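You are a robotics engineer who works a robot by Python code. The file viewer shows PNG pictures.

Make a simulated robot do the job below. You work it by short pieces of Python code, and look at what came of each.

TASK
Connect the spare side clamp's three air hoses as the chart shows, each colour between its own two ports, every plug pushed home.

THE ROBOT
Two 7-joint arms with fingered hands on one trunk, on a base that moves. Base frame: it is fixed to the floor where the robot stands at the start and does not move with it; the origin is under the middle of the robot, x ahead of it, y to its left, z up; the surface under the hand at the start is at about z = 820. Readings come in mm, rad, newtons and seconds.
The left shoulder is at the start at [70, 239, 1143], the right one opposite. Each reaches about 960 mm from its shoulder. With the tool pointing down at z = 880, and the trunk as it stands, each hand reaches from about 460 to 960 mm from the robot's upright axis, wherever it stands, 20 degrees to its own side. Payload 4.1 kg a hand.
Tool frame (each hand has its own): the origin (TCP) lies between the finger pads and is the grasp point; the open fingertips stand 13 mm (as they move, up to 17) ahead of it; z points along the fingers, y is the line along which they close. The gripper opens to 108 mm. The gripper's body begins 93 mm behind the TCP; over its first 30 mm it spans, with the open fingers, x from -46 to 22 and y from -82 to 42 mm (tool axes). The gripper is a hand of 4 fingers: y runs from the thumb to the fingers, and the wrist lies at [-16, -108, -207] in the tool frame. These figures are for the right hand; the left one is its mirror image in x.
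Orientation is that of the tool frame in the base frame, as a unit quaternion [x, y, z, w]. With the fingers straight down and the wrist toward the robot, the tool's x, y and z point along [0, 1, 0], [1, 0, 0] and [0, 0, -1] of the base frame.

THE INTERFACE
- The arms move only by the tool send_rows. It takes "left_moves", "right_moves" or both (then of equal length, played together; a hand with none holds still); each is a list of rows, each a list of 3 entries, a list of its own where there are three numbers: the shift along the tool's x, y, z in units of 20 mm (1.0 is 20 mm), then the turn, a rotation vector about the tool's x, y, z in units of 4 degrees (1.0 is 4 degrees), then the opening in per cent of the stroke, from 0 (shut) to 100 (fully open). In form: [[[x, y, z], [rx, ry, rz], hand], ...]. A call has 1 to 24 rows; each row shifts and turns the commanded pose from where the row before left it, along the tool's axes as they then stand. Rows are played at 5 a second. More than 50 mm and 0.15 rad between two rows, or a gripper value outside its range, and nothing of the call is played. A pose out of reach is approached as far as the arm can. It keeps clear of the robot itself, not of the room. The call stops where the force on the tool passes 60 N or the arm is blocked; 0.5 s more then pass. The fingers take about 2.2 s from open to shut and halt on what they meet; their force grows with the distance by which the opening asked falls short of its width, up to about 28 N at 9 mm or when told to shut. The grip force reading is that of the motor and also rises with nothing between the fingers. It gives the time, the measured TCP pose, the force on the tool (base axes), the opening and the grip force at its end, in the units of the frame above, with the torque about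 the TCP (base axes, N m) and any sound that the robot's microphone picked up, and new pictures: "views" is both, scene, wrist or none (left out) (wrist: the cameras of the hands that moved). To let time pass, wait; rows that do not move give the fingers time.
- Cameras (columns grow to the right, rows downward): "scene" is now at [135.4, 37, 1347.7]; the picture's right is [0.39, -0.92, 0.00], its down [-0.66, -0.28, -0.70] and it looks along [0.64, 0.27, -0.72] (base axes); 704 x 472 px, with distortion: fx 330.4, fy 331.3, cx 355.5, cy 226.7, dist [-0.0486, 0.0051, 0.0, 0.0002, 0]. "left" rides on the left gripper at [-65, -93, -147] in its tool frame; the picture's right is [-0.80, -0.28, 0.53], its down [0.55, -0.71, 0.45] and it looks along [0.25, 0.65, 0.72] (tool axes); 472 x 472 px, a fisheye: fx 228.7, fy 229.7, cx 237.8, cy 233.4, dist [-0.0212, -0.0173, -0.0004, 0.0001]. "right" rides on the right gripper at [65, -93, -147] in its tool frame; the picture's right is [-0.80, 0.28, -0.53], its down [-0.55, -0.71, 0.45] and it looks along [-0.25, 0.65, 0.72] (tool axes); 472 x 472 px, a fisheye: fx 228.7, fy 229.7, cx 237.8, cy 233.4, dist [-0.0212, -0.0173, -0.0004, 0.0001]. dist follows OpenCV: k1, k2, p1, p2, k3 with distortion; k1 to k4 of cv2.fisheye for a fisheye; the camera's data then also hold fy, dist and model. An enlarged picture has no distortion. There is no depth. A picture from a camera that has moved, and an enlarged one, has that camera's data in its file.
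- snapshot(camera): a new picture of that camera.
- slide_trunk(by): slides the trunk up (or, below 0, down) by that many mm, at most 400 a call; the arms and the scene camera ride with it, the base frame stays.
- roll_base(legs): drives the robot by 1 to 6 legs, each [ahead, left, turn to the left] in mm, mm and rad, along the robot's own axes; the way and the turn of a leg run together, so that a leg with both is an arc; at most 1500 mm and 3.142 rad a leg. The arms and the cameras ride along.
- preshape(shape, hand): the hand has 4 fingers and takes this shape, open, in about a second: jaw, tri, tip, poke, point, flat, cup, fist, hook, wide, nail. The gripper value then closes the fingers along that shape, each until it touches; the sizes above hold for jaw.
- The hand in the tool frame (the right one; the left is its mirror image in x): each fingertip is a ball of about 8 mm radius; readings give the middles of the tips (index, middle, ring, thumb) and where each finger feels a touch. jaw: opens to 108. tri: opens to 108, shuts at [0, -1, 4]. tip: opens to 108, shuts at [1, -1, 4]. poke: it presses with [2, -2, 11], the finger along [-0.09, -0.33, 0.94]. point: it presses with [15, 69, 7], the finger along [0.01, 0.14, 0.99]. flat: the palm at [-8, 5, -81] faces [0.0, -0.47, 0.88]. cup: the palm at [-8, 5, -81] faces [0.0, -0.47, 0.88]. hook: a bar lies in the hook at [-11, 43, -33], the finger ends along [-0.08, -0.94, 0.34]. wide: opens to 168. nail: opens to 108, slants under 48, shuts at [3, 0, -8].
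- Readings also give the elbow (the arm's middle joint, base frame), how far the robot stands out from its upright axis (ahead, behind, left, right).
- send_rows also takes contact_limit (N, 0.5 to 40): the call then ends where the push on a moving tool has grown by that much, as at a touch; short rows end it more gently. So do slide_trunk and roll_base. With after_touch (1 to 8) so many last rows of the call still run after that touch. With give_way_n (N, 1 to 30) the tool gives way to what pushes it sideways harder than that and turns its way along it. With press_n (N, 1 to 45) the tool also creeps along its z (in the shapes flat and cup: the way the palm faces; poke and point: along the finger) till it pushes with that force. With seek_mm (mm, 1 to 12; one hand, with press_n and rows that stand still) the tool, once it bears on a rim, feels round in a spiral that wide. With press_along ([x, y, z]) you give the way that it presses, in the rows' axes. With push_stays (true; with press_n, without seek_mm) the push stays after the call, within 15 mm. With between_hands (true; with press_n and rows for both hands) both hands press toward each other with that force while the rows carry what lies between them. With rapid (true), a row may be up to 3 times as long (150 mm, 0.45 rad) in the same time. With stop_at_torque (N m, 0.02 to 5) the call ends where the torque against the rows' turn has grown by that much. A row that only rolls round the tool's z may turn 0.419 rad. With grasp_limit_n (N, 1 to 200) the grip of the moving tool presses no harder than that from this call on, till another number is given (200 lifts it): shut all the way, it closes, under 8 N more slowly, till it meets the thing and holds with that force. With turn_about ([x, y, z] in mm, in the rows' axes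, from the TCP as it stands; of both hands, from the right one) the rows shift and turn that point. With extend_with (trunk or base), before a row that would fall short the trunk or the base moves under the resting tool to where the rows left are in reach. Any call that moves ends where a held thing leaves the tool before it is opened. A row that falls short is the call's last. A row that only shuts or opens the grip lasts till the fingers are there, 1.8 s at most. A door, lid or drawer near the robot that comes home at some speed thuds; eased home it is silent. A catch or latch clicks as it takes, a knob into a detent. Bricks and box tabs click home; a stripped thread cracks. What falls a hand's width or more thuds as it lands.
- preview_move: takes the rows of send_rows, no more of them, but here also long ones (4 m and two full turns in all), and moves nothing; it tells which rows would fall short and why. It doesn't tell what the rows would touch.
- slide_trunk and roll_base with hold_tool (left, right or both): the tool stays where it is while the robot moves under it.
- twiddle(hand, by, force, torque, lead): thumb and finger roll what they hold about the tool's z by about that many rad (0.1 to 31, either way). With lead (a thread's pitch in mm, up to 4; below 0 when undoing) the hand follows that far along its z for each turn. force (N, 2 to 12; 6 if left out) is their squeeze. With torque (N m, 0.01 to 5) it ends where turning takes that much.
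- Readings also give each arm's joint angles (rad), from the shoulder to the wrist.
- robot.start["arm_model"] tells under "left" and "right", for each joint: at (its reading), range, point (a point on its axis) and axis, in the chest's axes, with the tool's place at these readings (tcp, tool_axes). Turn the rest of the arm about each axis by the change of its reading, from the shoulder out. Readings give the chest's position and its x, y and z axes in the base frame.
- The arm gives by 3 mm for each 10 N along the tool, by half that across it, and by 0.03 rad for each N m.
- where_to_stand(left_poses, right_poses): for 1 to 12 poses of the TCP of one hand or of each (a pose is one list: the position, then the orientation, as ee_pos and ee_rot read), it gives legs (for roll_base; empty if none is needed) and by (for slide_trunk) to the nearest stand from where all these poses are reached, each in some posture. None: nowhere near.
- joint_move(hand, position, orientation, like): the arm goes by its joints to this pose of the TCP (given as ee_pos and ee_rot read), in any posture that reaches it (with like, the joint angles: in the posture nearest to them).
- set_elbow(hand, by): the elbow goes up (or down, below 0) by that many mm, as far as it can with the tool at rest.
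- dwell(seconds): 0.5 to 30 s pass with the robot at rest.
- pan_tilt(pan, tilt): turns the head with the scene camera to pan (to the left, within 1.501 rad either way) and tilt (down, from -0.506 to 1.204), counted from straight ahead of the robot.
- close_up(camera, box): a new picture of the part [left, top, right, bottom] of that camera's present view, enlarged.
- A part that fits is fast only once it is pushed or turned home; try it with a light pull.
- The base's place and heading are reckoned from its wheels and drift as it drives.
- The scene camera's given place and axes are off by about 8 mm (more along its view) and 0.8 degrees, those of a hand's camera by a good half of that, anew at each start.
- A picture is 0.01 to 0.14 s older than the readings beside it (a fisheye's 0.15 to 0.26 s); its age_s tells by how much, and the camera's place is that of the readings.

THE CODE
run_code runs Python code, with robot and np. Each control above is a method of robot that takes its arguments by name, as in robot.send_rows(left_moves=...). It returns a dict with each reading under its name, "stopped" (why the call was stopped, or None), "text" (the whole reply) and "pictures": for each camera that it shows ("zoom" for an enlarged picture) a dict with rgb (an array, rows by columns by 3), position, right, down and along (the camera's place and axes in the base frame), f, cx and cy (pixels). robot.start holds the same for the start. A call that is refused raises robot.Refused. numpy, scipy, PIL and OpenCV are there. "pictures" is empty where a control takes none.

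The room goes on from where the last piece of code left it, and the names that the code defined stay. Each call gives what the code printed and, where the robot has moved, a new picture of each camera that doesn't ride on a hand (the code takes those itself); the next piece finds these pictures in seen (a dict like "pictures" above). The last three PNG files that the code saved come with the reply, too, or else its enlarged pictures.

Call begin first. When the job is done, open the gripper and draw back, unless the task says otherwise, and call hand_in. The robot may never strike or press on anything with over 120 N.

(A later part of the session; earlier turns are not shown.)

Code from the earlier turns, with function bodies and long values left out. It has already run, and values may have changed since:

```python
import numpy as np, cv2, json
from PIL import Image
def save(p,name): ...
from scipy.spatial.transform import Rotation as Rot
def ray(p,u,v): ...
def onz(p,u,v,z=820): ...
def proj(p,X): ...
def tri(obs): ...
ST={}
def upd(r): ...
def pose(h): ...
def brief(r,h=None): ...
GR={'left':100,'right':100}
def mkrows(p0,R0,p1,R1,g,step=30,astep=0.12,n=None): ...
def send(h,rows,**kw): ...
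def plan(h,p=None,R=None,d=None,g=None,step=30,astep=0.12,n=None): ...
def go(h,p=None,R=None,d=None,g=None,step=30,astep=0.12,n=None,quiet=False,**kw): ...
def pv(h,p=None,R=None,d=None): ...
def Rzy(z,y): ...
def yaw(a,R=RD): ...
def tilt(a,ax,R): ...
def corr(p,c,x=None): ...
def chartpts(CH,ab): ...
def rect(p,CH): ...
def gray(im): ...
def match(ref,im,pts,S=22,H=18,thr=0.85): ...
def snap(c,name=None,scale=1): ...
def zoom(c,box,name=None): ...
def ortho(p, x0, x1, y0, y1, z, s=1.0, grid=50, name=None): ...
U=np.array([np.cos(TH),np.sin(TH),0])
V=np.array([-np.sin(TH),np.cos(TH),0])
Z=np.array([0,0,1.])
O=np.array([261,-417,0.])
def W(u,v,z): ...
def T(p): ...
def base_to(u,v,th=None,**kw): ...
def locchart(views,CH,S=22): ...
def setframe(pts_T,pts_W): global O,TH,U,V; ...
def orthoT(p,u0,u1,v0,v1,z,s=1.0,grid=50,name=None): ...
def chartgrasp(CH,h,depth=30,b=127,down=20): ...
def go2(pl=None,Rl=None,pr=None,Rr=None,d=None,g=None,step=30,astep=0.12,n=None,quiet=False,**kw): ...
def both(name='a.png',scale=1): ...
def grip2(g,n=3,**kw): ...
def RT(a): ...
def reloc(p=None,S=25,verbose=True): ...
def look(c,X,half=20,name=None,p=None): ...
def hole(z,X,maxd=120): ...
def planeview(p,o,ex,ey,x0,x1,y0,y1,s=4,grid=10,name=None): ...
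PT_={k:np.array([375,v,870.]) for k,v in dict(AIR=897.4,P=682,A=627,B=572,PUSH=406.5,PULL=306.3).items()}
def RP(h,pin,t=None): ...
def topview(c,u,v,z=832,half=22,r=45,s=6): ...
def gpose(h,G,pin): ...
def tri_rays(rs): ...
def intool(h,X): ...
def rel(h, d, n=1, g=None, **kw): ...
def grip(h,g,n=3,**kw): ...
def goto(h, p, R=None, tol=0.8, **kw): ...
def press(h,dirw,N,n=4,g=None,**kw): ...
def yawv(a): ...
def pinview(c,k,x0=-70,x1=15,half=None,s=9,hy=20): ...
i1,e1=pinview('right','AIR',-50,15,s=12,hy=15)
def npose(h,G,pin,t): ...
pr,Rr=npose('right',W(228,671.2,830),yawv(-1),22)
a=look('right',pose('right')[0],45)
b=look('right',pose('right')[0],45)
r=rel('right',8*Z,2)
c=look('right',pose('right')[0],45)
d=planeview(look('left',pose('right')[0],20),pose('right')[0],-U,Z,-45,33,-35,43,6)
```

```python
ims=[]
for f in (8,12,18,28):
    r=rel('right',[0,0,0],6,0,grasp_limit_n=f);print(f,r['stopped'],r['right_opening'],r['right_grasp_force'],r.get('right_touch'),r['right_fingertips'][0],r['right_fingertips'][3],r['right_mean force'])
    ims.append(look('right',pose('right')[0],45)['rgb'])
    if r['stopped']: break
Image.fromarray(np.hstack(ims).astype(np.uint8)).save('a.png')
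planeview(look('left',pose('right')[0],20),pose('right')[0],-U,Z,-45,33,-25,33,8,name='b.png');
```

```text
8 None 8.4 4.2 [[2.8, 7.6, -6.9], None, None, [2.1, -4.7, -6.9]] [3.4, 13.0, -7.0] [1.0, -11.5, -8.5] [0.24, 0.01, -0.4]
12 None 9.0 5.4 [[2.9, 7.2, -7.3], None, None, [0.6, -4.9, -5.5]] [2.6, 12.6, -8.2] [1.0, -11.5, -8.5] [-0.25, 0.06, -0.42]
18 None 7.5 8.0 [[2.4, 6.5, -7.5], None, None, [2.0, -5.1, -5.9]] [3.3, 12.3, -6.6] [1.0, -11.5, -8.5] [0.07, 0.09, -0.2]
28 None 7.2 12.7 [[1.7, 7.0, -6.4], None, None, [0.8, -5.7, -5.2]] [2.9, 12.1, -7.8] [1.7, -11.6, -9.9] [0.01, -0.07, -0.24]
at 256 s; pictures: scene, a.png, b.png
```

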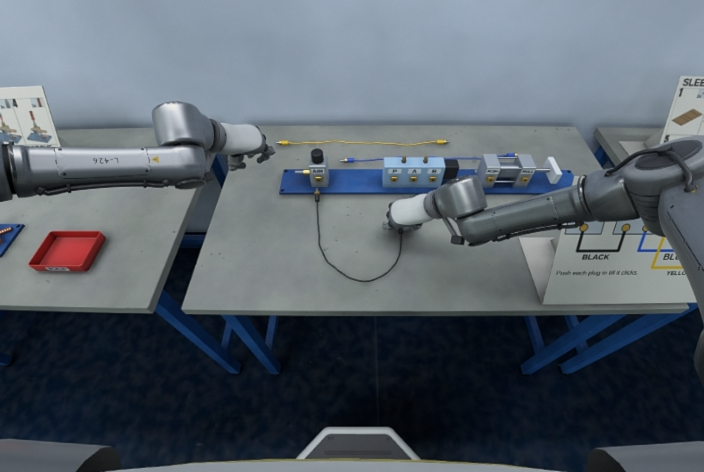

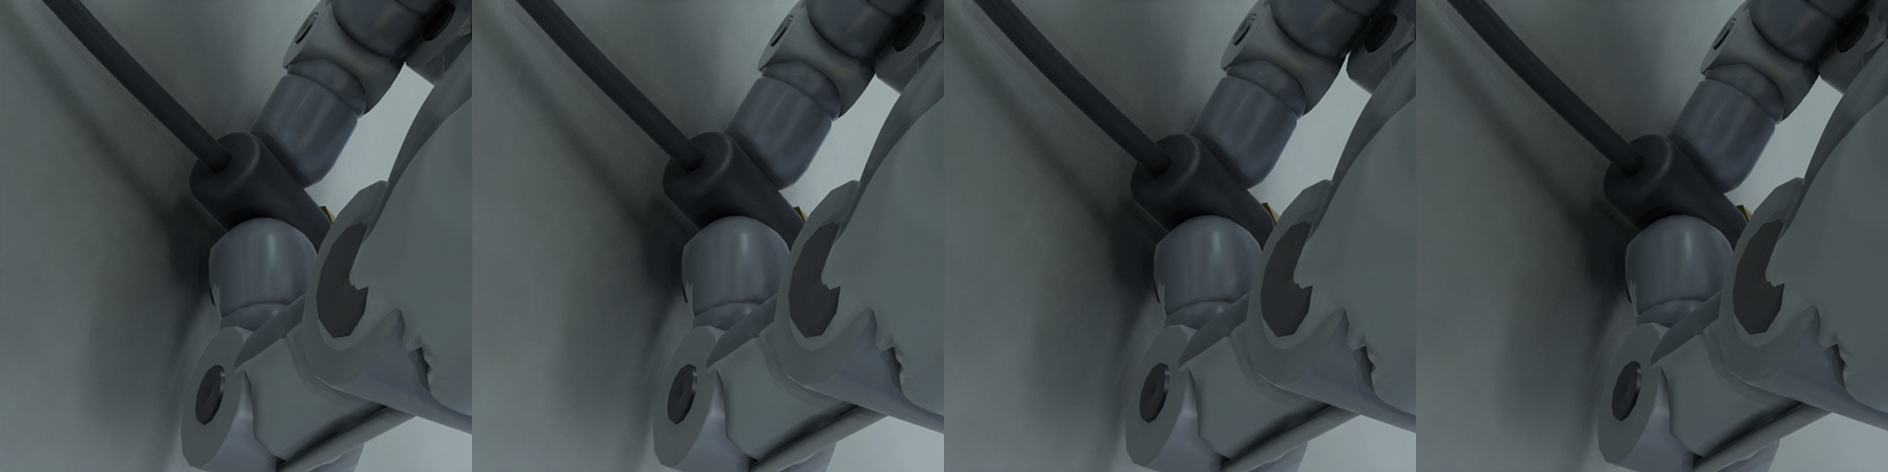

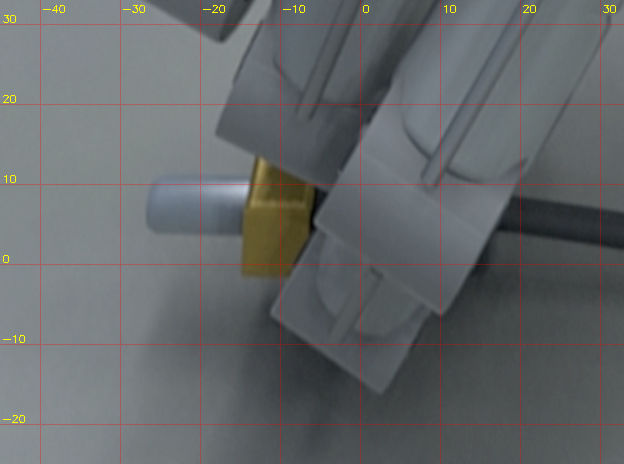

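```python
def camto(h,camT,yawd):
    R=RT(yawd);off=R.apply([65 if h=='right' else -65,-93,-147]);return W(*camT)-off,R
Rr=RP('right',U,22)
go('right',d=35*Z,step=7,quiet=True)
goto('right',W(*PT_['P'])-(25+27)*U-7.5*Z,Rr,step=8)
print(T(ST['right_ee_pos']),ST['right_grasp_force'],ST['right_opening'],ST.get('right_touch'))
p,R=camto('left',(378,682+125,1165),-15);print(T(p));pv('left',p,R)
go('left',W(330,900,1040),RT(-30),quiet=True);go('left',p,R,quiet=True);robot.dwell(seconds=0.5)
i2,e2=pinview('left','P')
go('left',W(310,930,1020),RT(-40),quiet=True);go('left',W(285,930,960),RT(-50),quiet=True);go('left',W(285,930,880),RT(-50),quiet=True);robot.dwell(seconds=0.5)
i1,e1=pinview('left','P')
Image.fromarray(np.vstack([i1,i2])).save('a.png')
print(T(ST['right_ee_pos']),ST['right_grasp_force'],ST['right_opening'],ST.get('right_touch'))
```

```text
[323.2 682.2 861.7] 12.5 8.0 [[2.2, 7.1, -5.9], None, None, [-0.4, -5.2, -4.0]]
[ 484.7  845.7 1018. ]
left hand would fall short: row 10 (row 10: the arm is stretched; short by 24.0 mm and 0.07 rad; no clear posture reaches the last pose from here; it does with the base 100.0 mm ahead and 0.0 to the left; with extend_with the robot looks for a place from which the rows are in reach)
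left fingertips at the last pose, as now bent (base frame): [[855.0, 345.0, 1028.0], [837.0, 364.0, 1072.0], [840.0, 382.0, 1081.0], [817.0, 362.0, 1030.0]]
view left cam [ 357.9  813.7 1164.4] e(v,z) [-0.913  0.408]
view left cam [ 171.2  960.4 1024.3] e(v,z) [-0.485  0.875]
[323.6 681.9 862.7] 12.6 8.0 [[2.7, 7.3, -5.5], None, None, [0.2, -6.6, -4.0]]
at 270 s; pictures: scene, a.png
```

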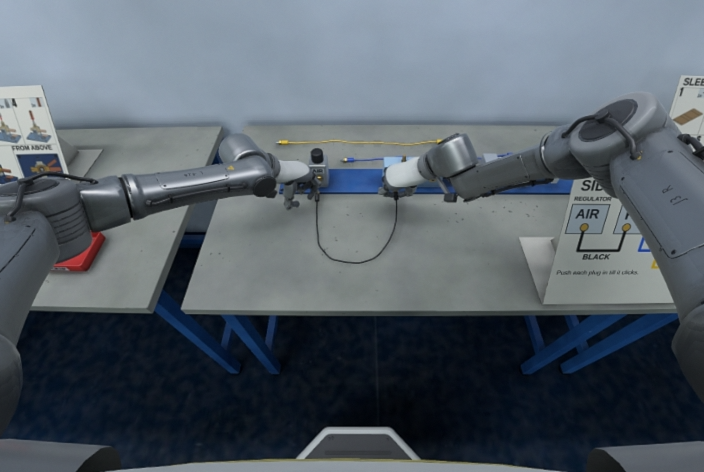

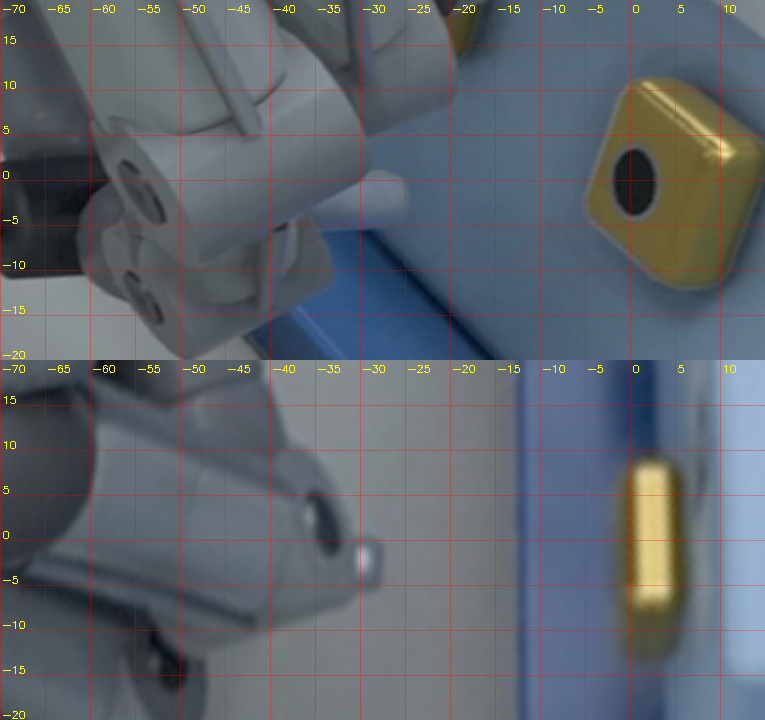

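```python
r=rel('right',22.5*U+0.5*V+2.5*Z,6);robot.dwell(seconds=0.5)
i1,e1=pinview('left','P',-50,15,s=12,hy=15)
Image.fromarray(i1).save('a.png')
print(T(ST['right_ee_pos']),ST['right_grasp_force'],ST['right_opening'],ST.get('right_touch'))
```

```text
view left cam [ 171.1  960.5 1024.4] e(v,z) [-0.485  0.875]
[345.7 682.9 864.4] 12.6 6.9 [[3.5, 6.5, -5.4], None, None, [0.4, -6.2, -4.6]]
at 272 s; pictures: scene, a.png
```

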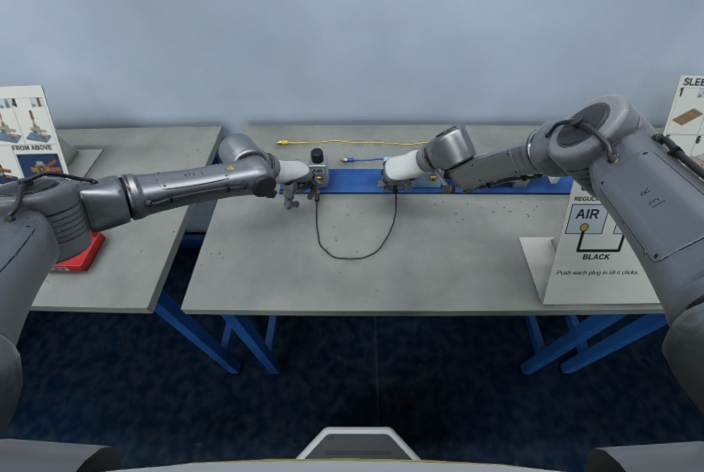

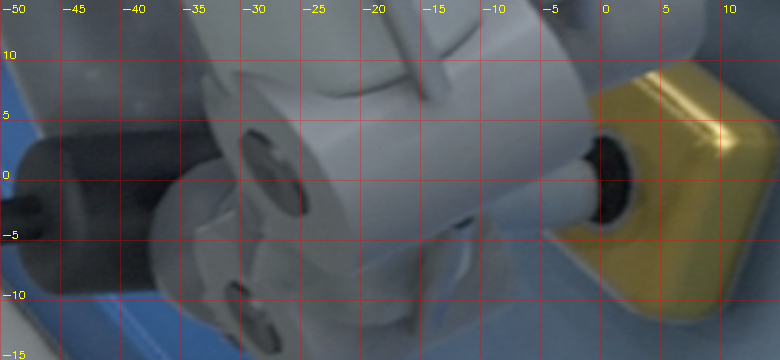

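```python
def step(h,d,n=2,hold=3,**kw):
    _,R=pose(h);row=[(R.inv().apply(np.array(d,float)/n)/20).tolist(),[0,0,0],GR[h]]
    r=send(h,[row]*n+[[[0,0,0],[0,0,0],GR[h]]]*hold,**kw)
    F=np.array(r.get(h+'_mean force',r[h+'_ft_force']));Ft=np.array([F@U,F@V,F[2]]).round(1)
    snd=[l for l in r['text'].split('\n') if any(w in l.lower() for w in('sound','click','heard','thud'))]
    print(T(r[h+'_ee_pos']),'F',Ft,'open',r[h+'_opening'],'g',r[h+'_grasp_force'],r.get(h+'_touch'),r['stopped'],snd)
    return r,Ft
step('right',1.0*Z)
for i in range(5):
    r,F=step('right',1.2*U)
    if r['stopped'] or np.linalg.norm(F)>3: break
i1,e1=pinview('left','P',-50,15,s=12,hy=15)
Image.fromarray(i1).save('a.png')
```

```text
[346.2 683.5 867.5] F [ 0.  -0.  -0.4] open 6.9 g 12.8 [[3.1, 6.5, -6.1], None, None, [-0.8, -6.6, -3.2]] None []
[347.4 682.9 866. ] F [-0.1 -0.  -0.1] open 6.9 g 12.4 [[2.8, 6.9, -6.3], None, None, [0.3, -6.3, -4.4]] None []
[348.6 683.8 866.1] F [ 0.   0.2 -0.3] open 6.9 g 12.5 [[3.5, 6.6, -4.8], None, None, [0.3, -6.4, -4.2]] None []
[350.6 682.1 866.7] F [-1.7  0.1 -0.4] open 6.5 g 12.7 [[3.6, 7.1, -3.9], None, None, [-0.1, -5.1, -4.2]] None []
[349.1 683.9 867.5] F [-3.8  0.3 -0.6] open 5.5 g 28.4 [[0.4, 7.1, -1.8], None, None, [-1.3, -4.7, -2.3]] None []
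view left cam [ 170.9  960.2 1024.6] e(v,z) [-0.486  0.874]
at 280 s; pictures: scene, a.png
```

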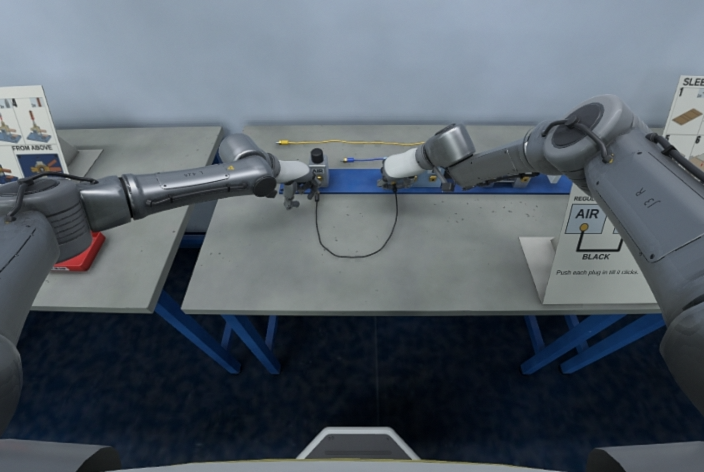

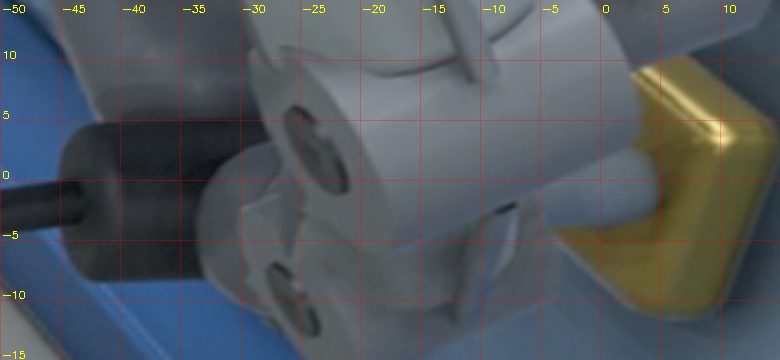

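```python
go('left',W(285,930,960),RT(-50),quiet=True);go('left',W(330,900,1040),RT(-30),quiet=True)
p,R=camto('left',(345,682+125,1150),-30);print(T(p));pv('left',p,R)
go('left',p,R,quiet=True);robot.dwell(seconds=0.7)
i2,e2=pinview('left','P',-50,15,s=12,hy=15)
i3,e3=pinview('right','P',-50,15,s=12,hy=15)
Image.fromarray(np.vstack([i2,i3])).save('a.png')
look('right',pose('right')[0],45,'b.png')
print(T(ST['right_ee_pos']),ST['right_grasp_force'],ST['right_opening'],ST.get('right_touch'),ST['right_fingertips'])
```

```text
[ 458.   816.8 1003. ]
left hand would fall short: row 6 (row 6: the arm is stretched; short by 18.0 mm and 0.0 rad; the last pose is in reach with the trunk moved by -150.0 mm; with extend_with the robot looks for a place from which the rows are in reach)
left fingertips at the last pose, as now bent (base frame): [[824.0, 315.0, 1008.0], [811.0, 338.0, 1052.0], [820.0, 354.0, 1061.0], [791.0, 342.0, 1010.0]]
view left cam [ 335.4  813.8 1149.8] e(v,z) [-0.905  0.426]
view right cam [233.  586.9 976.7] e(v,z) [0.747 0.665]
[349.9 683.5 866.9] 28.2 5.4 [[0.5, 7.2, -2.1], None, None, [-2.0, -5.6, -1.7]] [[3.7, 11.4, -6.8], [-8.7, -2.1, -63.1], [-28.0, -4.4, -71.2], [1.7, -11.6, -9.9]]
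at 286 s; pictures: scene, a.png, b.png
```

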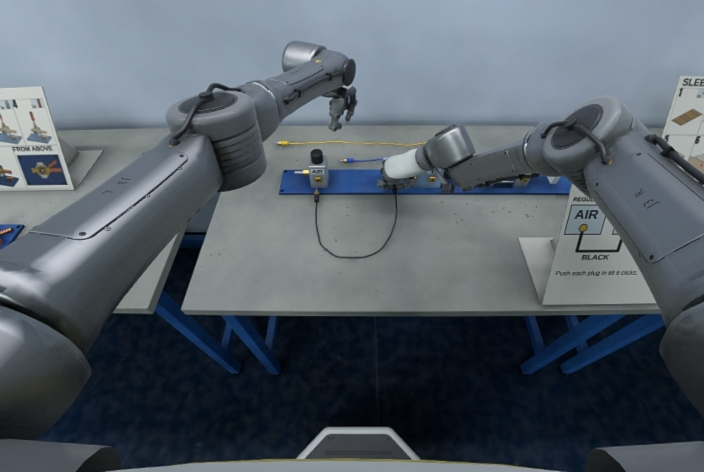

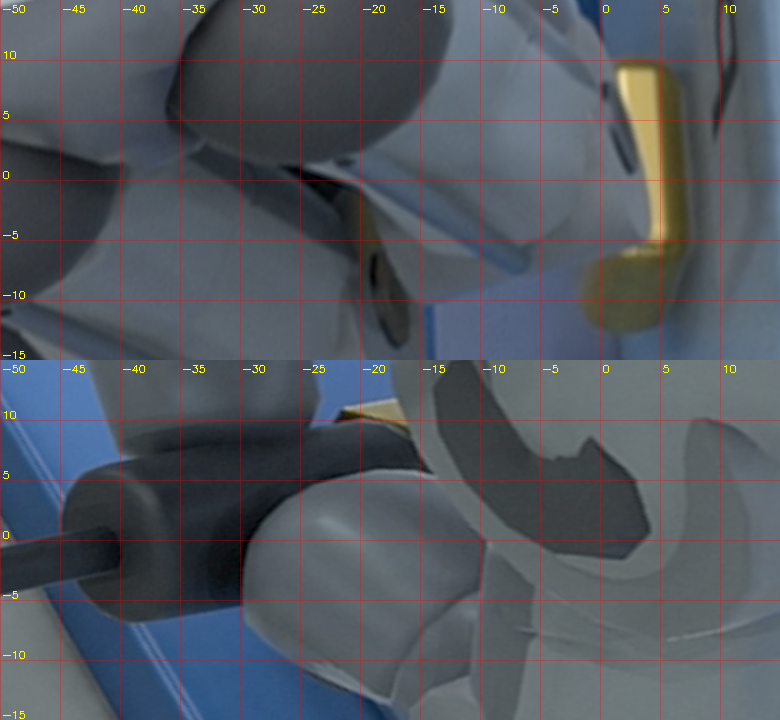

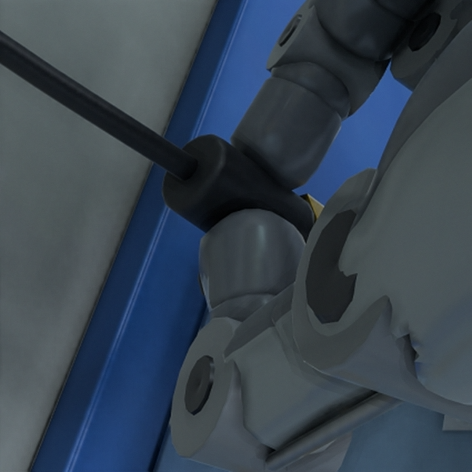

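```python
step('right',-7*U,3)
go('left',W(330,900,1040),RT(-30),quiet=True);go('left',W(300,920,960),RT(-50),quiet=True)
Rv=Rot.from_rotvec(np.radians(-25)*np.cross(Z,yawv(-50)))*RT(-50)
print(T(W(310,900,880)+Rv.apply([-65,-93,-147])),T(W(310,900,880)+Rv.apply([16,-108,-207])))
go('left',W(310,900,930),Rv,quiet=True);go('left',W(310,900,885),Rv,quiet=True);robot.dwell(seconds=0.7)
def two(h,k,x0=-60,x1=15):
    o='left' if h=='right' else 'right'
    i1,e1=pinview(o,k,x0,x1,s=12,hy=15);i3,e3=pinview(h,k,x0,x1,s=12,hy=15)
    Image.fromarray(np.vstack([i1,i3])).save('a.png')
    print(T(ST[h+'_ee_pos']),ST[h+'_grasp_force'],ST[h+'_opening'],ST.get(h+'_touch'))
    return np.linalg.inv(np.array([e1,e3]))
MI=two('right','P')
```

```text
[344.  682.8 866.7] F [-0.3 -0.  -0.2] open 5.3 g 12.5 [[1.0, 6.9, -2.7], None, None, [-1.3, -6.0, -2.9]] None []
[166.1 970.4 973.9] [ 203.1 1052.3 1022. ]
view left cam [166.8 970.8 977.9] e(v,z) [-0.35   0.937]
view right cam [226.3 587.1 976.9] e(v,z) [0.748 0.664]
[343.6 683.7 866.6] 12.3 5.3 [[1.1, 7.4, -2.8], None, None, [-0.9, -6.1, -1.6]]
at 294 s; pictures: scene, a.png
```

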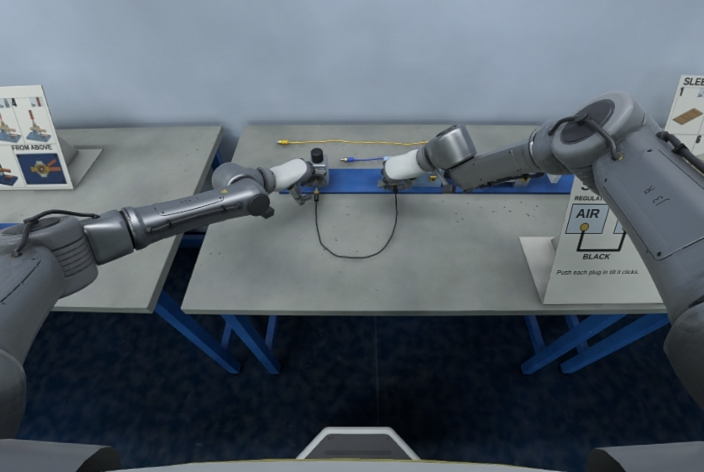

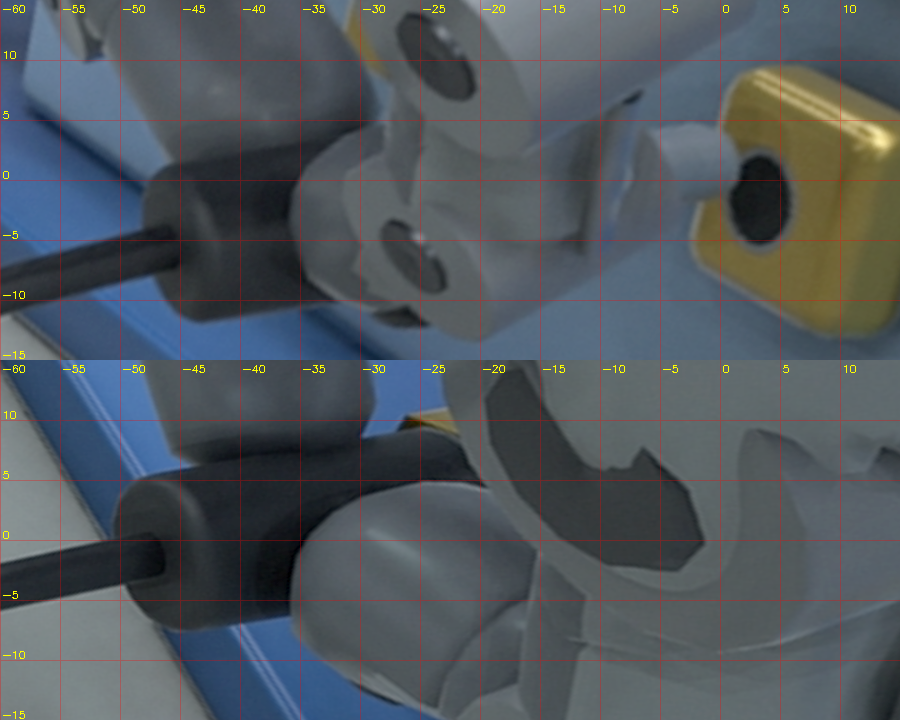

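```python
def align(h,k,MI,tip,back,du,stand=-5,L=44,frac=1.0):
    t=MI@np.array(tip,float);b=MI@np.array(back,float)
    ax=U*np.sqrt(L*L-((t-b)**2).sum())+V*(t-b)[0]+Z*(t-b)[1];ax/=np.linalg.norm(ax)
    print('tip dv,dz',t.round(1),'yaw,pitch',np.degrees(np.arcsin((t-b)/L)).round(1))
    P=W(*PT_[k]);X=P+du*U+t[0]*V+t[1]*Z
    c=np.cross(ax,U);dR=Rot.from_rotvec(c/np.linalg.norm(c)*np.arcsin(np.linalg.norm(c))*frac)
    p,R=pose(h);p1=P+stand*U+dR.apply(p-X)
    print('tip in tool',intool(h,X),'axis in tool',R.inv().apply(ax).round(3))
    r=go(h,p1,dR*R,step=2,astep=0.03,quiet=True,contact_limit=3);robot.dwell(seconds=0.5);return r
r=align('right','P',MI,(3.2,6.4),(-3.7,-1.0),-7,stand=-7)
MI=two('right','P')
zz=look('right',W(*PT_['A']),25,'b.png');print(hole(zz,W(*PT_['A'])),proj(zz,W(*PT_['A'])),zz['f'])
```

```text
tip dv,dz [4.1 5. ] yaw,pitch [ 3.3 10.9]
tip in tool [-25.8   2.4   1.4] axis in tool [-0.98   0.056  0.193]
view left cam [167.  970.9 977.8] e(v,z) [-0.35   0.937]
view right cam [242.2 590.8 997.3] e(v,z) [0.813 0.582]
[343.3 679.8 866.6] 12.6 5.4 [[1.3, 7.3, -3.0], None, None, [-1.5, -5.8, -2.0]]
[252.039 215.873] [225.703 216.778] 1532.6
at 297 s; pictures: scene, a.png, b.png
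```

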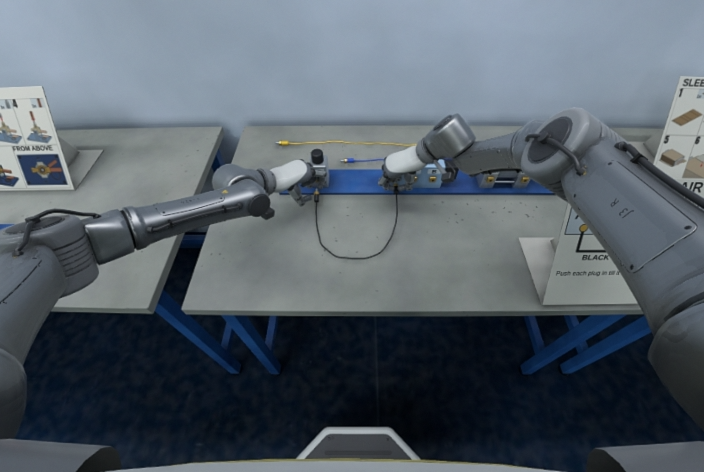

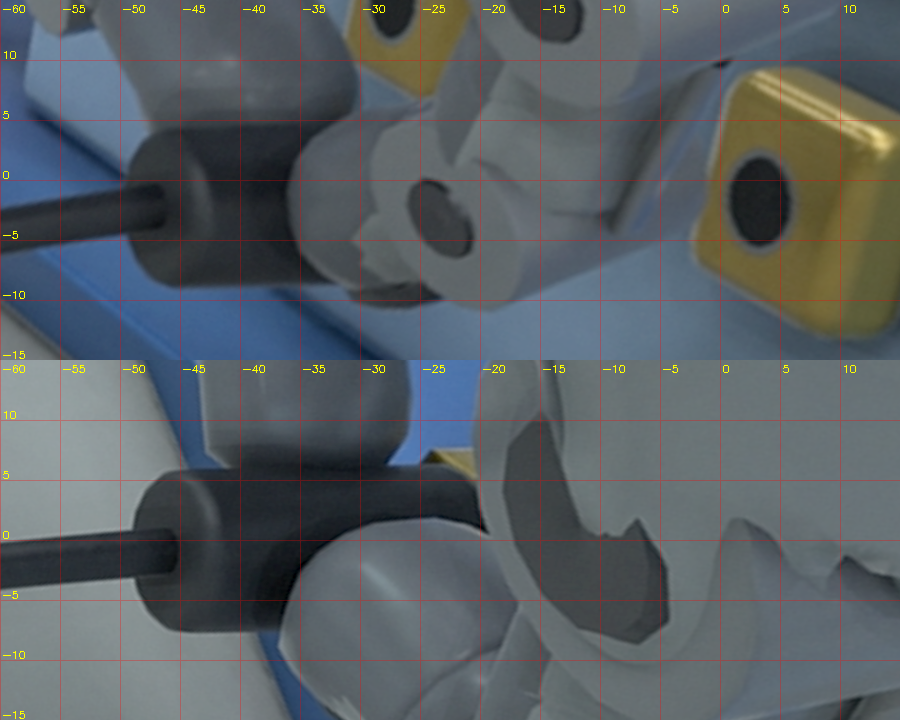

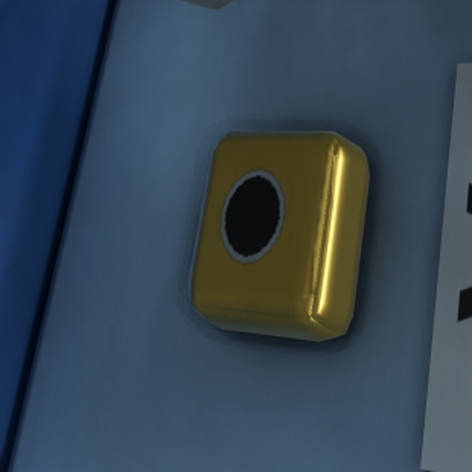

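```python
step('right',1.2*V+3*U)
for i in range(7):
    r,F=step('right',1.3*U)
    if r['stopped'] or np.linalg.norm(F)>2.5: break
MI=two('right','P')
```

```text
[345.7 681.2 866.7] F [ 0.  -0.2 -0.2] open 5.4 g 12.5 [[1.7, 6.9, -3.0], None, None, [-0.8, -5.4, -2.0]] None []
[347.  679.8 865.7] F [ 0.2 -0.2 -0.1] open 5.5 g 12.7 [[2.1, 6.6, -3.0], None, None, [-1.2, -6.5, -2.5]] None []
[347.3 679.8 865.2] F [-0.1 -0.  -0.1] open 5.4 g 13.0 [[1.3, 6.7, -2.8], None, None, [-1.9, -5.8, -1.9]] None []
[348.3 680.8 866. ] F [-1.2  0.5 -0. ] open 5.4 g 13.0 [[0.5, 7.3, -3.3], None, None, [-1.8, -5.8, -2.2]] None []
[349.5 680.5 866. ] F [-0.8  0.2 -0.4] open 5.4 g 19.2 [[-0.3, 7.8, -2.0], None, [-40.5, 19.6, -36.5], [-2.0, -5.2, -2.1]] None []
[350.6 681.  866.1] F [-3.9 -1.2 -0.1] open 5.4 g 28.2 [[0.2, 7.1, -1.5], None, [-38.7, 19.2, -37.9], [-2.3, -4.8, -2.3]] None []
view left cam [166.5 970.5 978.1] e(v,z) [-0.351  0.936]
view right cam [250.9 590.5 995.9] e(v,z) [0.809 0.588]
[350.6 681.  866.1] 28.2 5.4 [[0.2, 7.1, -1.5], None, [-38.7, 19.2, -37.9], [-2.3, -4.8, -2.3]]
at 307 s; pictures: scene, a.png
```

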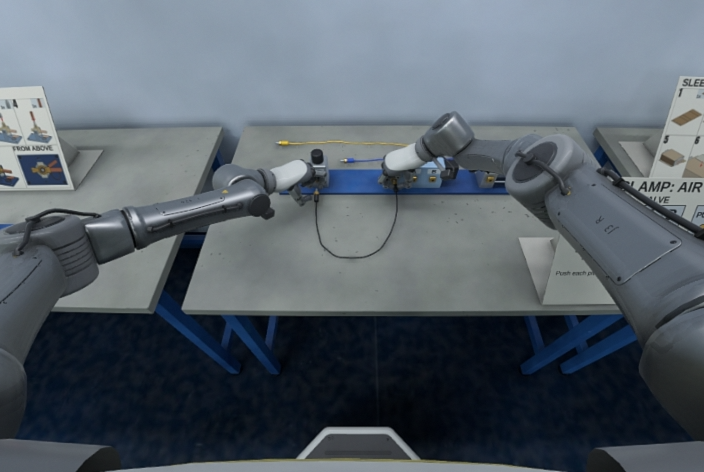

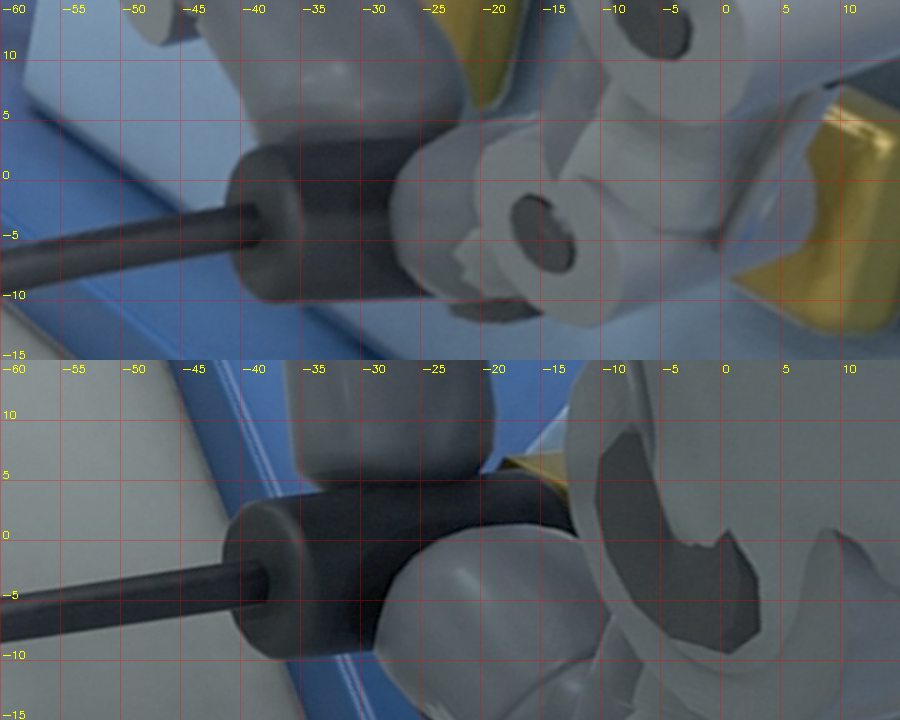

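```python
step('right',-12*U,4)
go('left',W(285,950,980),RT(-45),quiet=True)
go('left',W(250,1080,1050),RT(-20),quiet=True)
p,R=pose('right')
go('right',W(280,682,850),RP('right',U,8),step=8,astep=0.03,quiet=True)
r=go('right',W(280,682,823),step=1.5,contact_limit=2);print(T(r['right_ee_pos']))
grip('right',24,3)
go('right',d=50*Z,step=10,quiet=True)
go('right',W(250,660,980),quiet=True)
go('right',W(250,640,980),RT(0),quiet=True)
pv('right',W(280,682,950),RT(-90))
```

```text
[339.2 680.7 866.5] F [-0.1  0.1  0.2] open 5.7 g 12.8 [[1.5, 6.8, -3.6], None, None, [-0.7, -4.8, -2.9]] None []
right t 319.1 pos [614.3, 216.5, 826.1] y [0.124 0.992 0.005] z [ 0.137 -0.013 -0.99 ] F [-0.3, 0.0, -0.2] M [-0.01, -0.01, -0.02] open 5.3 g 15.4 stop stopped in row 18 (right hand): the force on the tool changed by as much as was asked; the commanded pose now lies on the row's line, as far along as the tool got
  > right_touch: [[1.4, 7.1, -3.1], -, -, [-1.8, -4.9, -2.1]]
  > right joints allow a turn about the tool's z of: [3.316, -0.349]
  > stopped in row 18 (right hand): the force on the tool changed by as much as was asked; the commanded pose now lies on the row's line, as far along as the tool got
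[280.1 682.2 826.1]
right t 320.8 pos [614.5, 216.5, 825.9] y [0.124 0.992 0.005] z [ 0.137 -0.013 -0.99 ] F [-0.3, 0.6, -0.4] M [0.04, 0.02, 0.0] open 25.2 g 0.0 stop None
  > left_mean force: [-0.03, 0.08, -0.02]
  > right_mean force: [-0.09, 0.1, 0.46]
  > right joints allow a turn about the tool's z of: [3.316, -0.349]
every row is in reach
right fingertips at the last pose, as now bent (base frame): [[614.0, 195.0, 957.0], [606.0, 222.0, 1001.0], [589.0, 227.0, 1010.0], [617.0, 237.0, 959.0]]
at 327 s; pictures: scene
```

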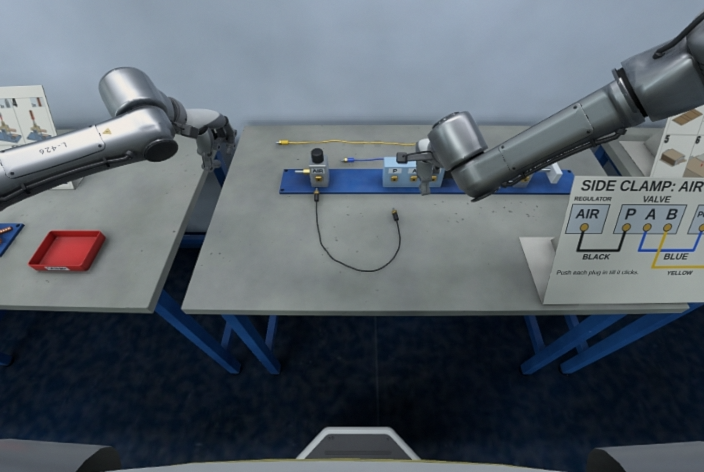

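```python
def RV(h,pin,t=0):
    # index side toward the pin; t>0 leans the hand back from the port
    t=np.radians(t);pin=np.array(pin,float);pin/=np.linalg.norm(pin)
    y=np.cross(Z,pin);y/=np.linalg.norm(y);up=np.cross(pin,y)
    return Rzy(-np.cos(t)*up+np.sin(t)*pin,y*(-1 if h=='right' else 1))
Image.fromarray(np.hstack([topview('scene',280,685,830,r=60,s=6),topview('right',280,685,830,half=50,r=60,s=6)])).save('a.png')
pv('right',W(280,682,830),RV('right',yawv(10)));pv('right',W(365,682,865),RV('right',U))
pv('left',W(365,897,865),RV('left',U))
print(ST['chest position'],ST['trunk travel left (down, up)'])
```

```text
every row is in reach
right fingertips at the last pose, as now bent (base frame): [[618.0, 195.0, 837.0], [606.0, 221.0, 881.0], [588.0, 222.0, 890.0], [614.0, 237.0, 839.0]]
right hand would fall short: row 12, 13, 14 (row 12: the arm is stretched; short by 6.0 mm and 0.035 rad; the last pose is in reach with the trunk moved by -250.0 mm; with extend_with the robot looks for a place from which the rows are in reach)
right fingertips at the last pose, as now bent (base frame): [[699.0, 185.0, 872.0], [691.0, 212.0, 916.0], [673.0, 217.0, 925.0], [702.0, 227.0, 874.0]]
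left hand would fall short: row 14, 15, 16 (row 14: the arm is stretched; short by 4.0 mm and 0.035 rad; the last pose is in reach with the trunk moved by -250.0 mm; with extend_with the robot looks for a place from which the rows are in reach)
left fingertips at the last pose, as now bent (base frame): [[729.0, 439.0, 872.0], [715.0, 416.0, 916.0], [697.0, 416.0, 925.0], [722.0, 397.0, 874.0]]
[-76.3, 407.3, 1338.8] [-848.0, 92.0]
at 327 s; pictures: scene, a.png
```

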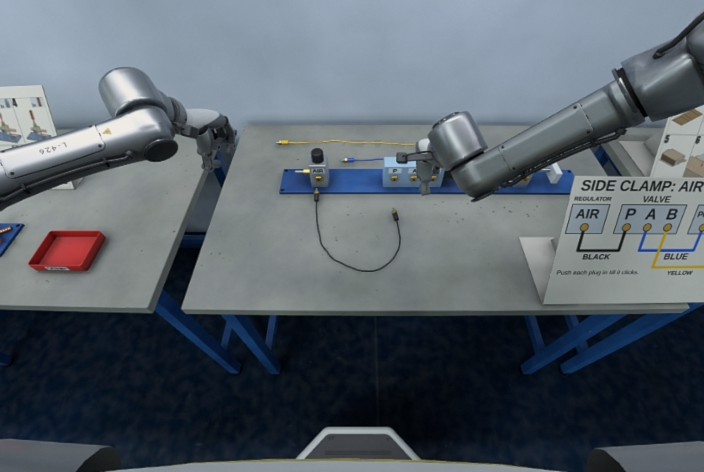

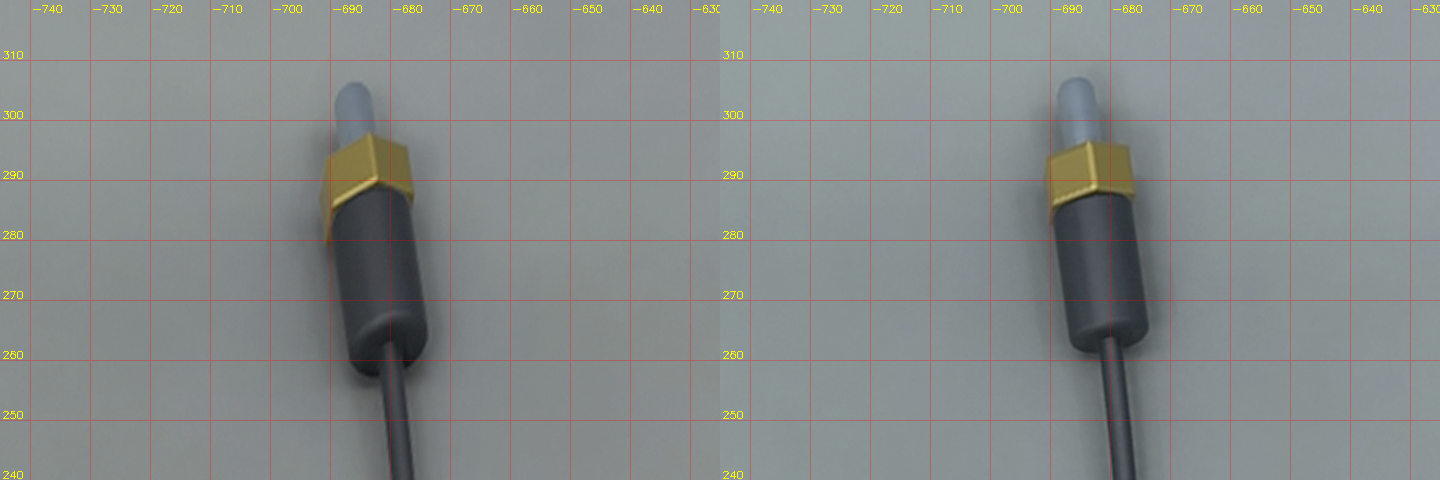

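```python
def reanchor(keys=None,show=None):
    p=snap('scene');A=[];B=[];ims=[]
    for k in (keys or PT_):
        X=W(*PT_[k]);u,v=proj(p,X)
        if not(20<u<684 and 20<v<452): continue
        z=look('scene',X,16,p=p);uv=hole(z,X,150)
        if uv is not None: A.append(PT_[k]);B.append(onz(z,*uv,870));print(k,(T(B[-1])-PT_[k]).round(1))
    if len(A)>=2 and np.ptp(np.array(A)[:,1])>200: setframe(A,B)
    elif A:
        global O
        O=O+np.mean([b-W(*a) for a,b in zip(A,B)],0);print('shift only',O)
go('right',W(220,520,1100),RT(0),quiet=True);go('left',W(220,1080,1130),RT(-10),quiet=True)
r=upd(robot.roll_base(legs=[[110,0,0]]));print(r['stopped'],T(r['robot x, y, heading'][:2]+[0]))
r=upd(robot.slide_trunk(by=-70));print(r['stopped'],r['chest position'])
reanchor()
Image.fromarray(np.hstack([topview('scene',280,685,830,r=60,s=6),topview('scene',345,903,833,r=60,s=6)])).save('a.png')
pv('right',W(365,682,865),RV('right',U));pv('left',W(365,897,865),RV('left',U))
```

```text
None [-325.8  788.     0. ]
None [29.9, 393.2, 1274.4]
AIR [-1.3 -0.5  0. ]
P [-1.5 -0.7  0. ]
A [-1.6 -0.9  0. ]
B [-1.6 -1.1  0. ]
PUSH [-1.8 -1.1  0. ]
PULL [-2.  -1.1  0. ]
frame [ 251.  -426.8    0. ] -7.05 res [0.4 0.2 0.  0.2 0.2 0.2]
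every row is in reach
right fingertips at the last pose, as now bent (base frame): [[697.0, 184.0, 872.0], [690.0, 211.0, 916.0], [672.0, 215.0, 925.0], [701.0, 226.0, 874.0]]
every row is in reach
left fingertips at the last pose, as now bent (base frame): [[728.0, 439.0, 870.0], [714.0, 416.0, 914.0], [696.0, 415.0, 923.0], [721.0, 397.0, 872.0]]
at 333 s; pictures: scene, a.png
```

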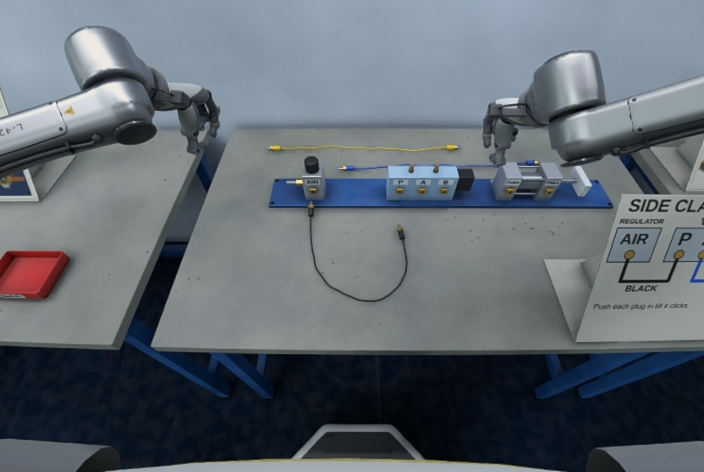

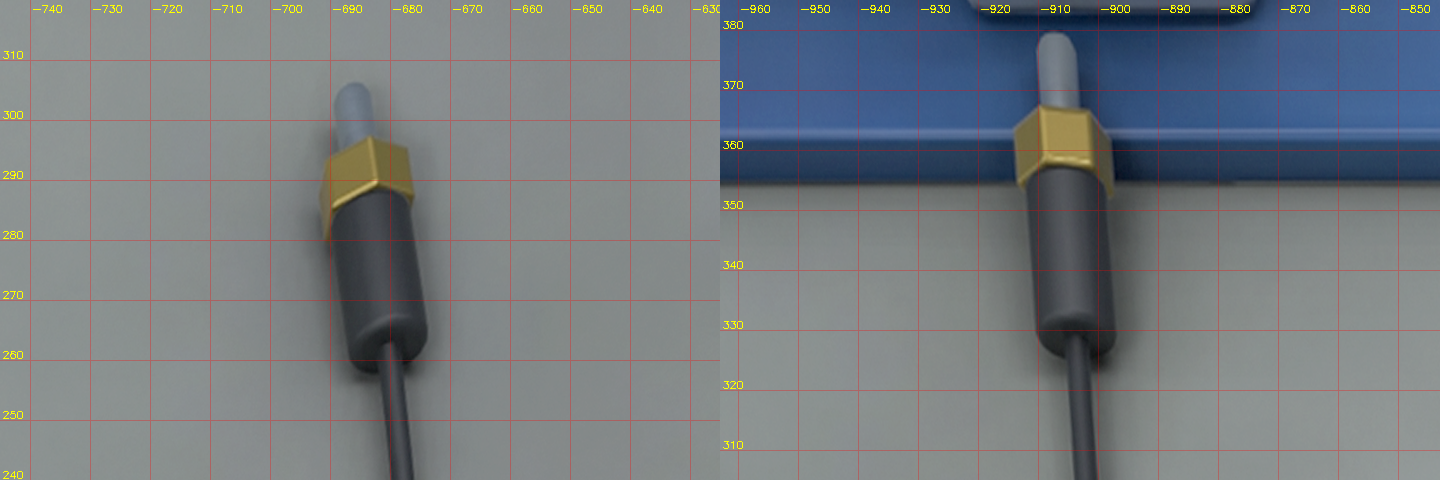

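```python
def vpose(h,G,pin,t=0):
    R=RV(h,pin,t);return np.array(G)-R.apply([1.8 if h=='right' else -0.8,0,-8]),R
def nailclose(h):
    r=press(h,-Z,3,n=8)
    if not r.get(h+'_touch') or r[h+'_ft_force'][2]<2: r=press(h,-Z,3,n=5)
    r=press(h,-Z,3,n=10,g=0,grasp_limit_n=6)
    r=press(h,-Z,2,n=6,g=0,grasp_limit_n=28);print(r[h+'_fingertips'])
    r=rel(h,9*Z,3);brief(r,h);print(r[h+'_fingertips']);return r
pr,Rr=vpose('right',W(275,681.6,830),yawv(8))
go('right',W(260,640,1000),RT(-30),quiet=True)
goto('right',pr+80*Z,Rr);r=goto('right',pr+7*Z,Rr,step=12);print(r['right_joint angles'],T(r['right_elbow']),T(r['right_ee_pos']),T(pr))
robot.dwell(seconds=0.5)
a=look('right',pose('right')[0],55)
Image.fromarray(np.hstack([np.array(a['rgb']).astype(np.uint8),cv2.resize(planeview(a,W(0,0,830),-V,U,-721,-641,245,325,6),(472,472))])).save('a.png')
```

```text
[1.325, 0.45, -1.777, 1.646, 1.216, -1.693, 3.011] [ 139.1  498.4 1203.4] [273.7 680.1 827.7] [273.2 681.3 822. ]
at 340 s; pictures: scene, a.png
```

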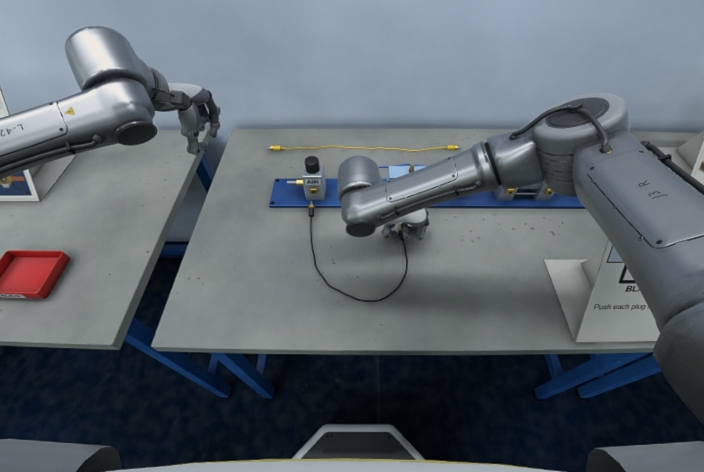

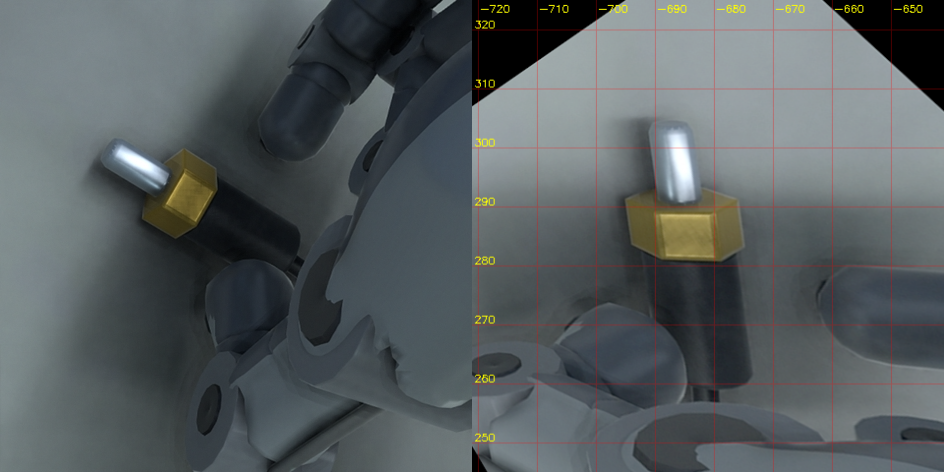

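```python
rel('right',1.5*V+0.5*U+0.5*Z)
r=nailclose('right')
r=rel('right',25*Z,4);r=upd(robot.dwell(seconds=1));brief(r,'right')
p,R=pose('right');a=look('right',p+R.apply([12,0,-6]),50)
Image.fromarray(np.hstack([np.array(a['rgb']).astype(np.uint8),cv2.resize(planeview(a,p+R.apply([0,0,-6]),R.apply([1,0,0]),R.apply([0,0.835,-0.55]),-30,50,-40,40,6),(472,472))])).save('a.png')
```

```text
right t 342.7 pos [605.9, 216.7, 820.3] y [ 0.014 -1.    -0.   ] z [-0.002 -0.    -1.   ] F [0.2, -0.1, 2.0] M [-0.05, -0.01, 0.03] open 25.1 g 0.1 stop None
  > left_mean force: [-0.09, 0.07, 0.36]
  > right_mean force: [0.04, -0.26, 0.01]
  > right_touch: [[5.0, 17.6, 1.5], -, -, -]
  > right joints allow a turn about the tool's z of: [0.175, -6.283]
   T [273.2 682.2 820.3]
right t 346.8 pos [607.5, 216.6, 819.6] y [ 0.014 -1.     0.002] z [ 0.    -0.002 -1.   ] F [-0.3, -0.5, 4.7] M [-0.01, -0.02, -0.01] open 10.9 g 6.3 stop None
  > left_mean force: [-0.03, 0.06, 0.0]
  > right_mean force: [-0.27, -0.64, 2.84]
  > right_touch: [[3.7, 7.9, -4.5], -, -, [1.9, -5.3, -8.0]]
  > right joints allow a turn about the tool's z of: [0.175, -6.283]
   T [274.8 682.3 819.6]
right t 348.5 pos [607.2, 217.1, 819.6] y [ 0.014 -1.    -0.   ] z [-0.002 -0.    -1.   ] F [-0.2, -0.6, 2.3] M [-0.01, -0.02, 0.0] open 9.0 g 27.7 stop None
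  > left_mean force: [-0.22, 0.18, -0.16]
  > right_mean force: [-0.08, -0.69, 2.24]
  > right_touch: [[3.5, 8.1, -8.1], -, -, [2.0, -5.5, -9.4]]
  > right joints allow a turn about the tool's z of: [0.175, -6.283]
   T [274.5 682.7 819.6]
[[3.2, 11.9, -8.0], [-9.9, -1.7, -63.0], [-27.7, -5.0, -71.1], [2.0, -11.2, -10.6]]
right t 349.6 pos [606.0, 217.9, 828.0] y [ 0.014 -1.    -0.   ] z [-0.002 -0.    -1.   ] F [-1.0, -0.4, -0.5] M [0.02, 0.02, 0.01] open 8.9 g 27.9 stop None
  > right_touch: [[2.8, 8.3, -7.8], -, -, [1.2, -4.5, -7.5]]
  > right joints allow a turn about the tool's z of: [0.175, -6.283]
[[3.2, 11.9, -8.0], [-9.9, -1.7, -63.0], [-27.7, -5.0, -71.1], [2.0, -11.2, -10.6]]
right t 351.9 pos [605.0, 217.1, 853.1] y [ 0.014 -1.    -0.   ] z [-0.002 -0.    -1.   ] F [0.1, 0.2, -0.6] M [-0.01, -0.01, 0.0] open 8.9 g 28.4 stop None
  > left_mean force: [-0.03, 0.11, -0.01]
  > right_mean force: [0.06, -0.12, -0.05]
  > right_touch: [[2.3, 8.0, -8.7], -, -, [1.5, -5.1, -8.4]]
at 352 s; pictures: scene, a.png
```

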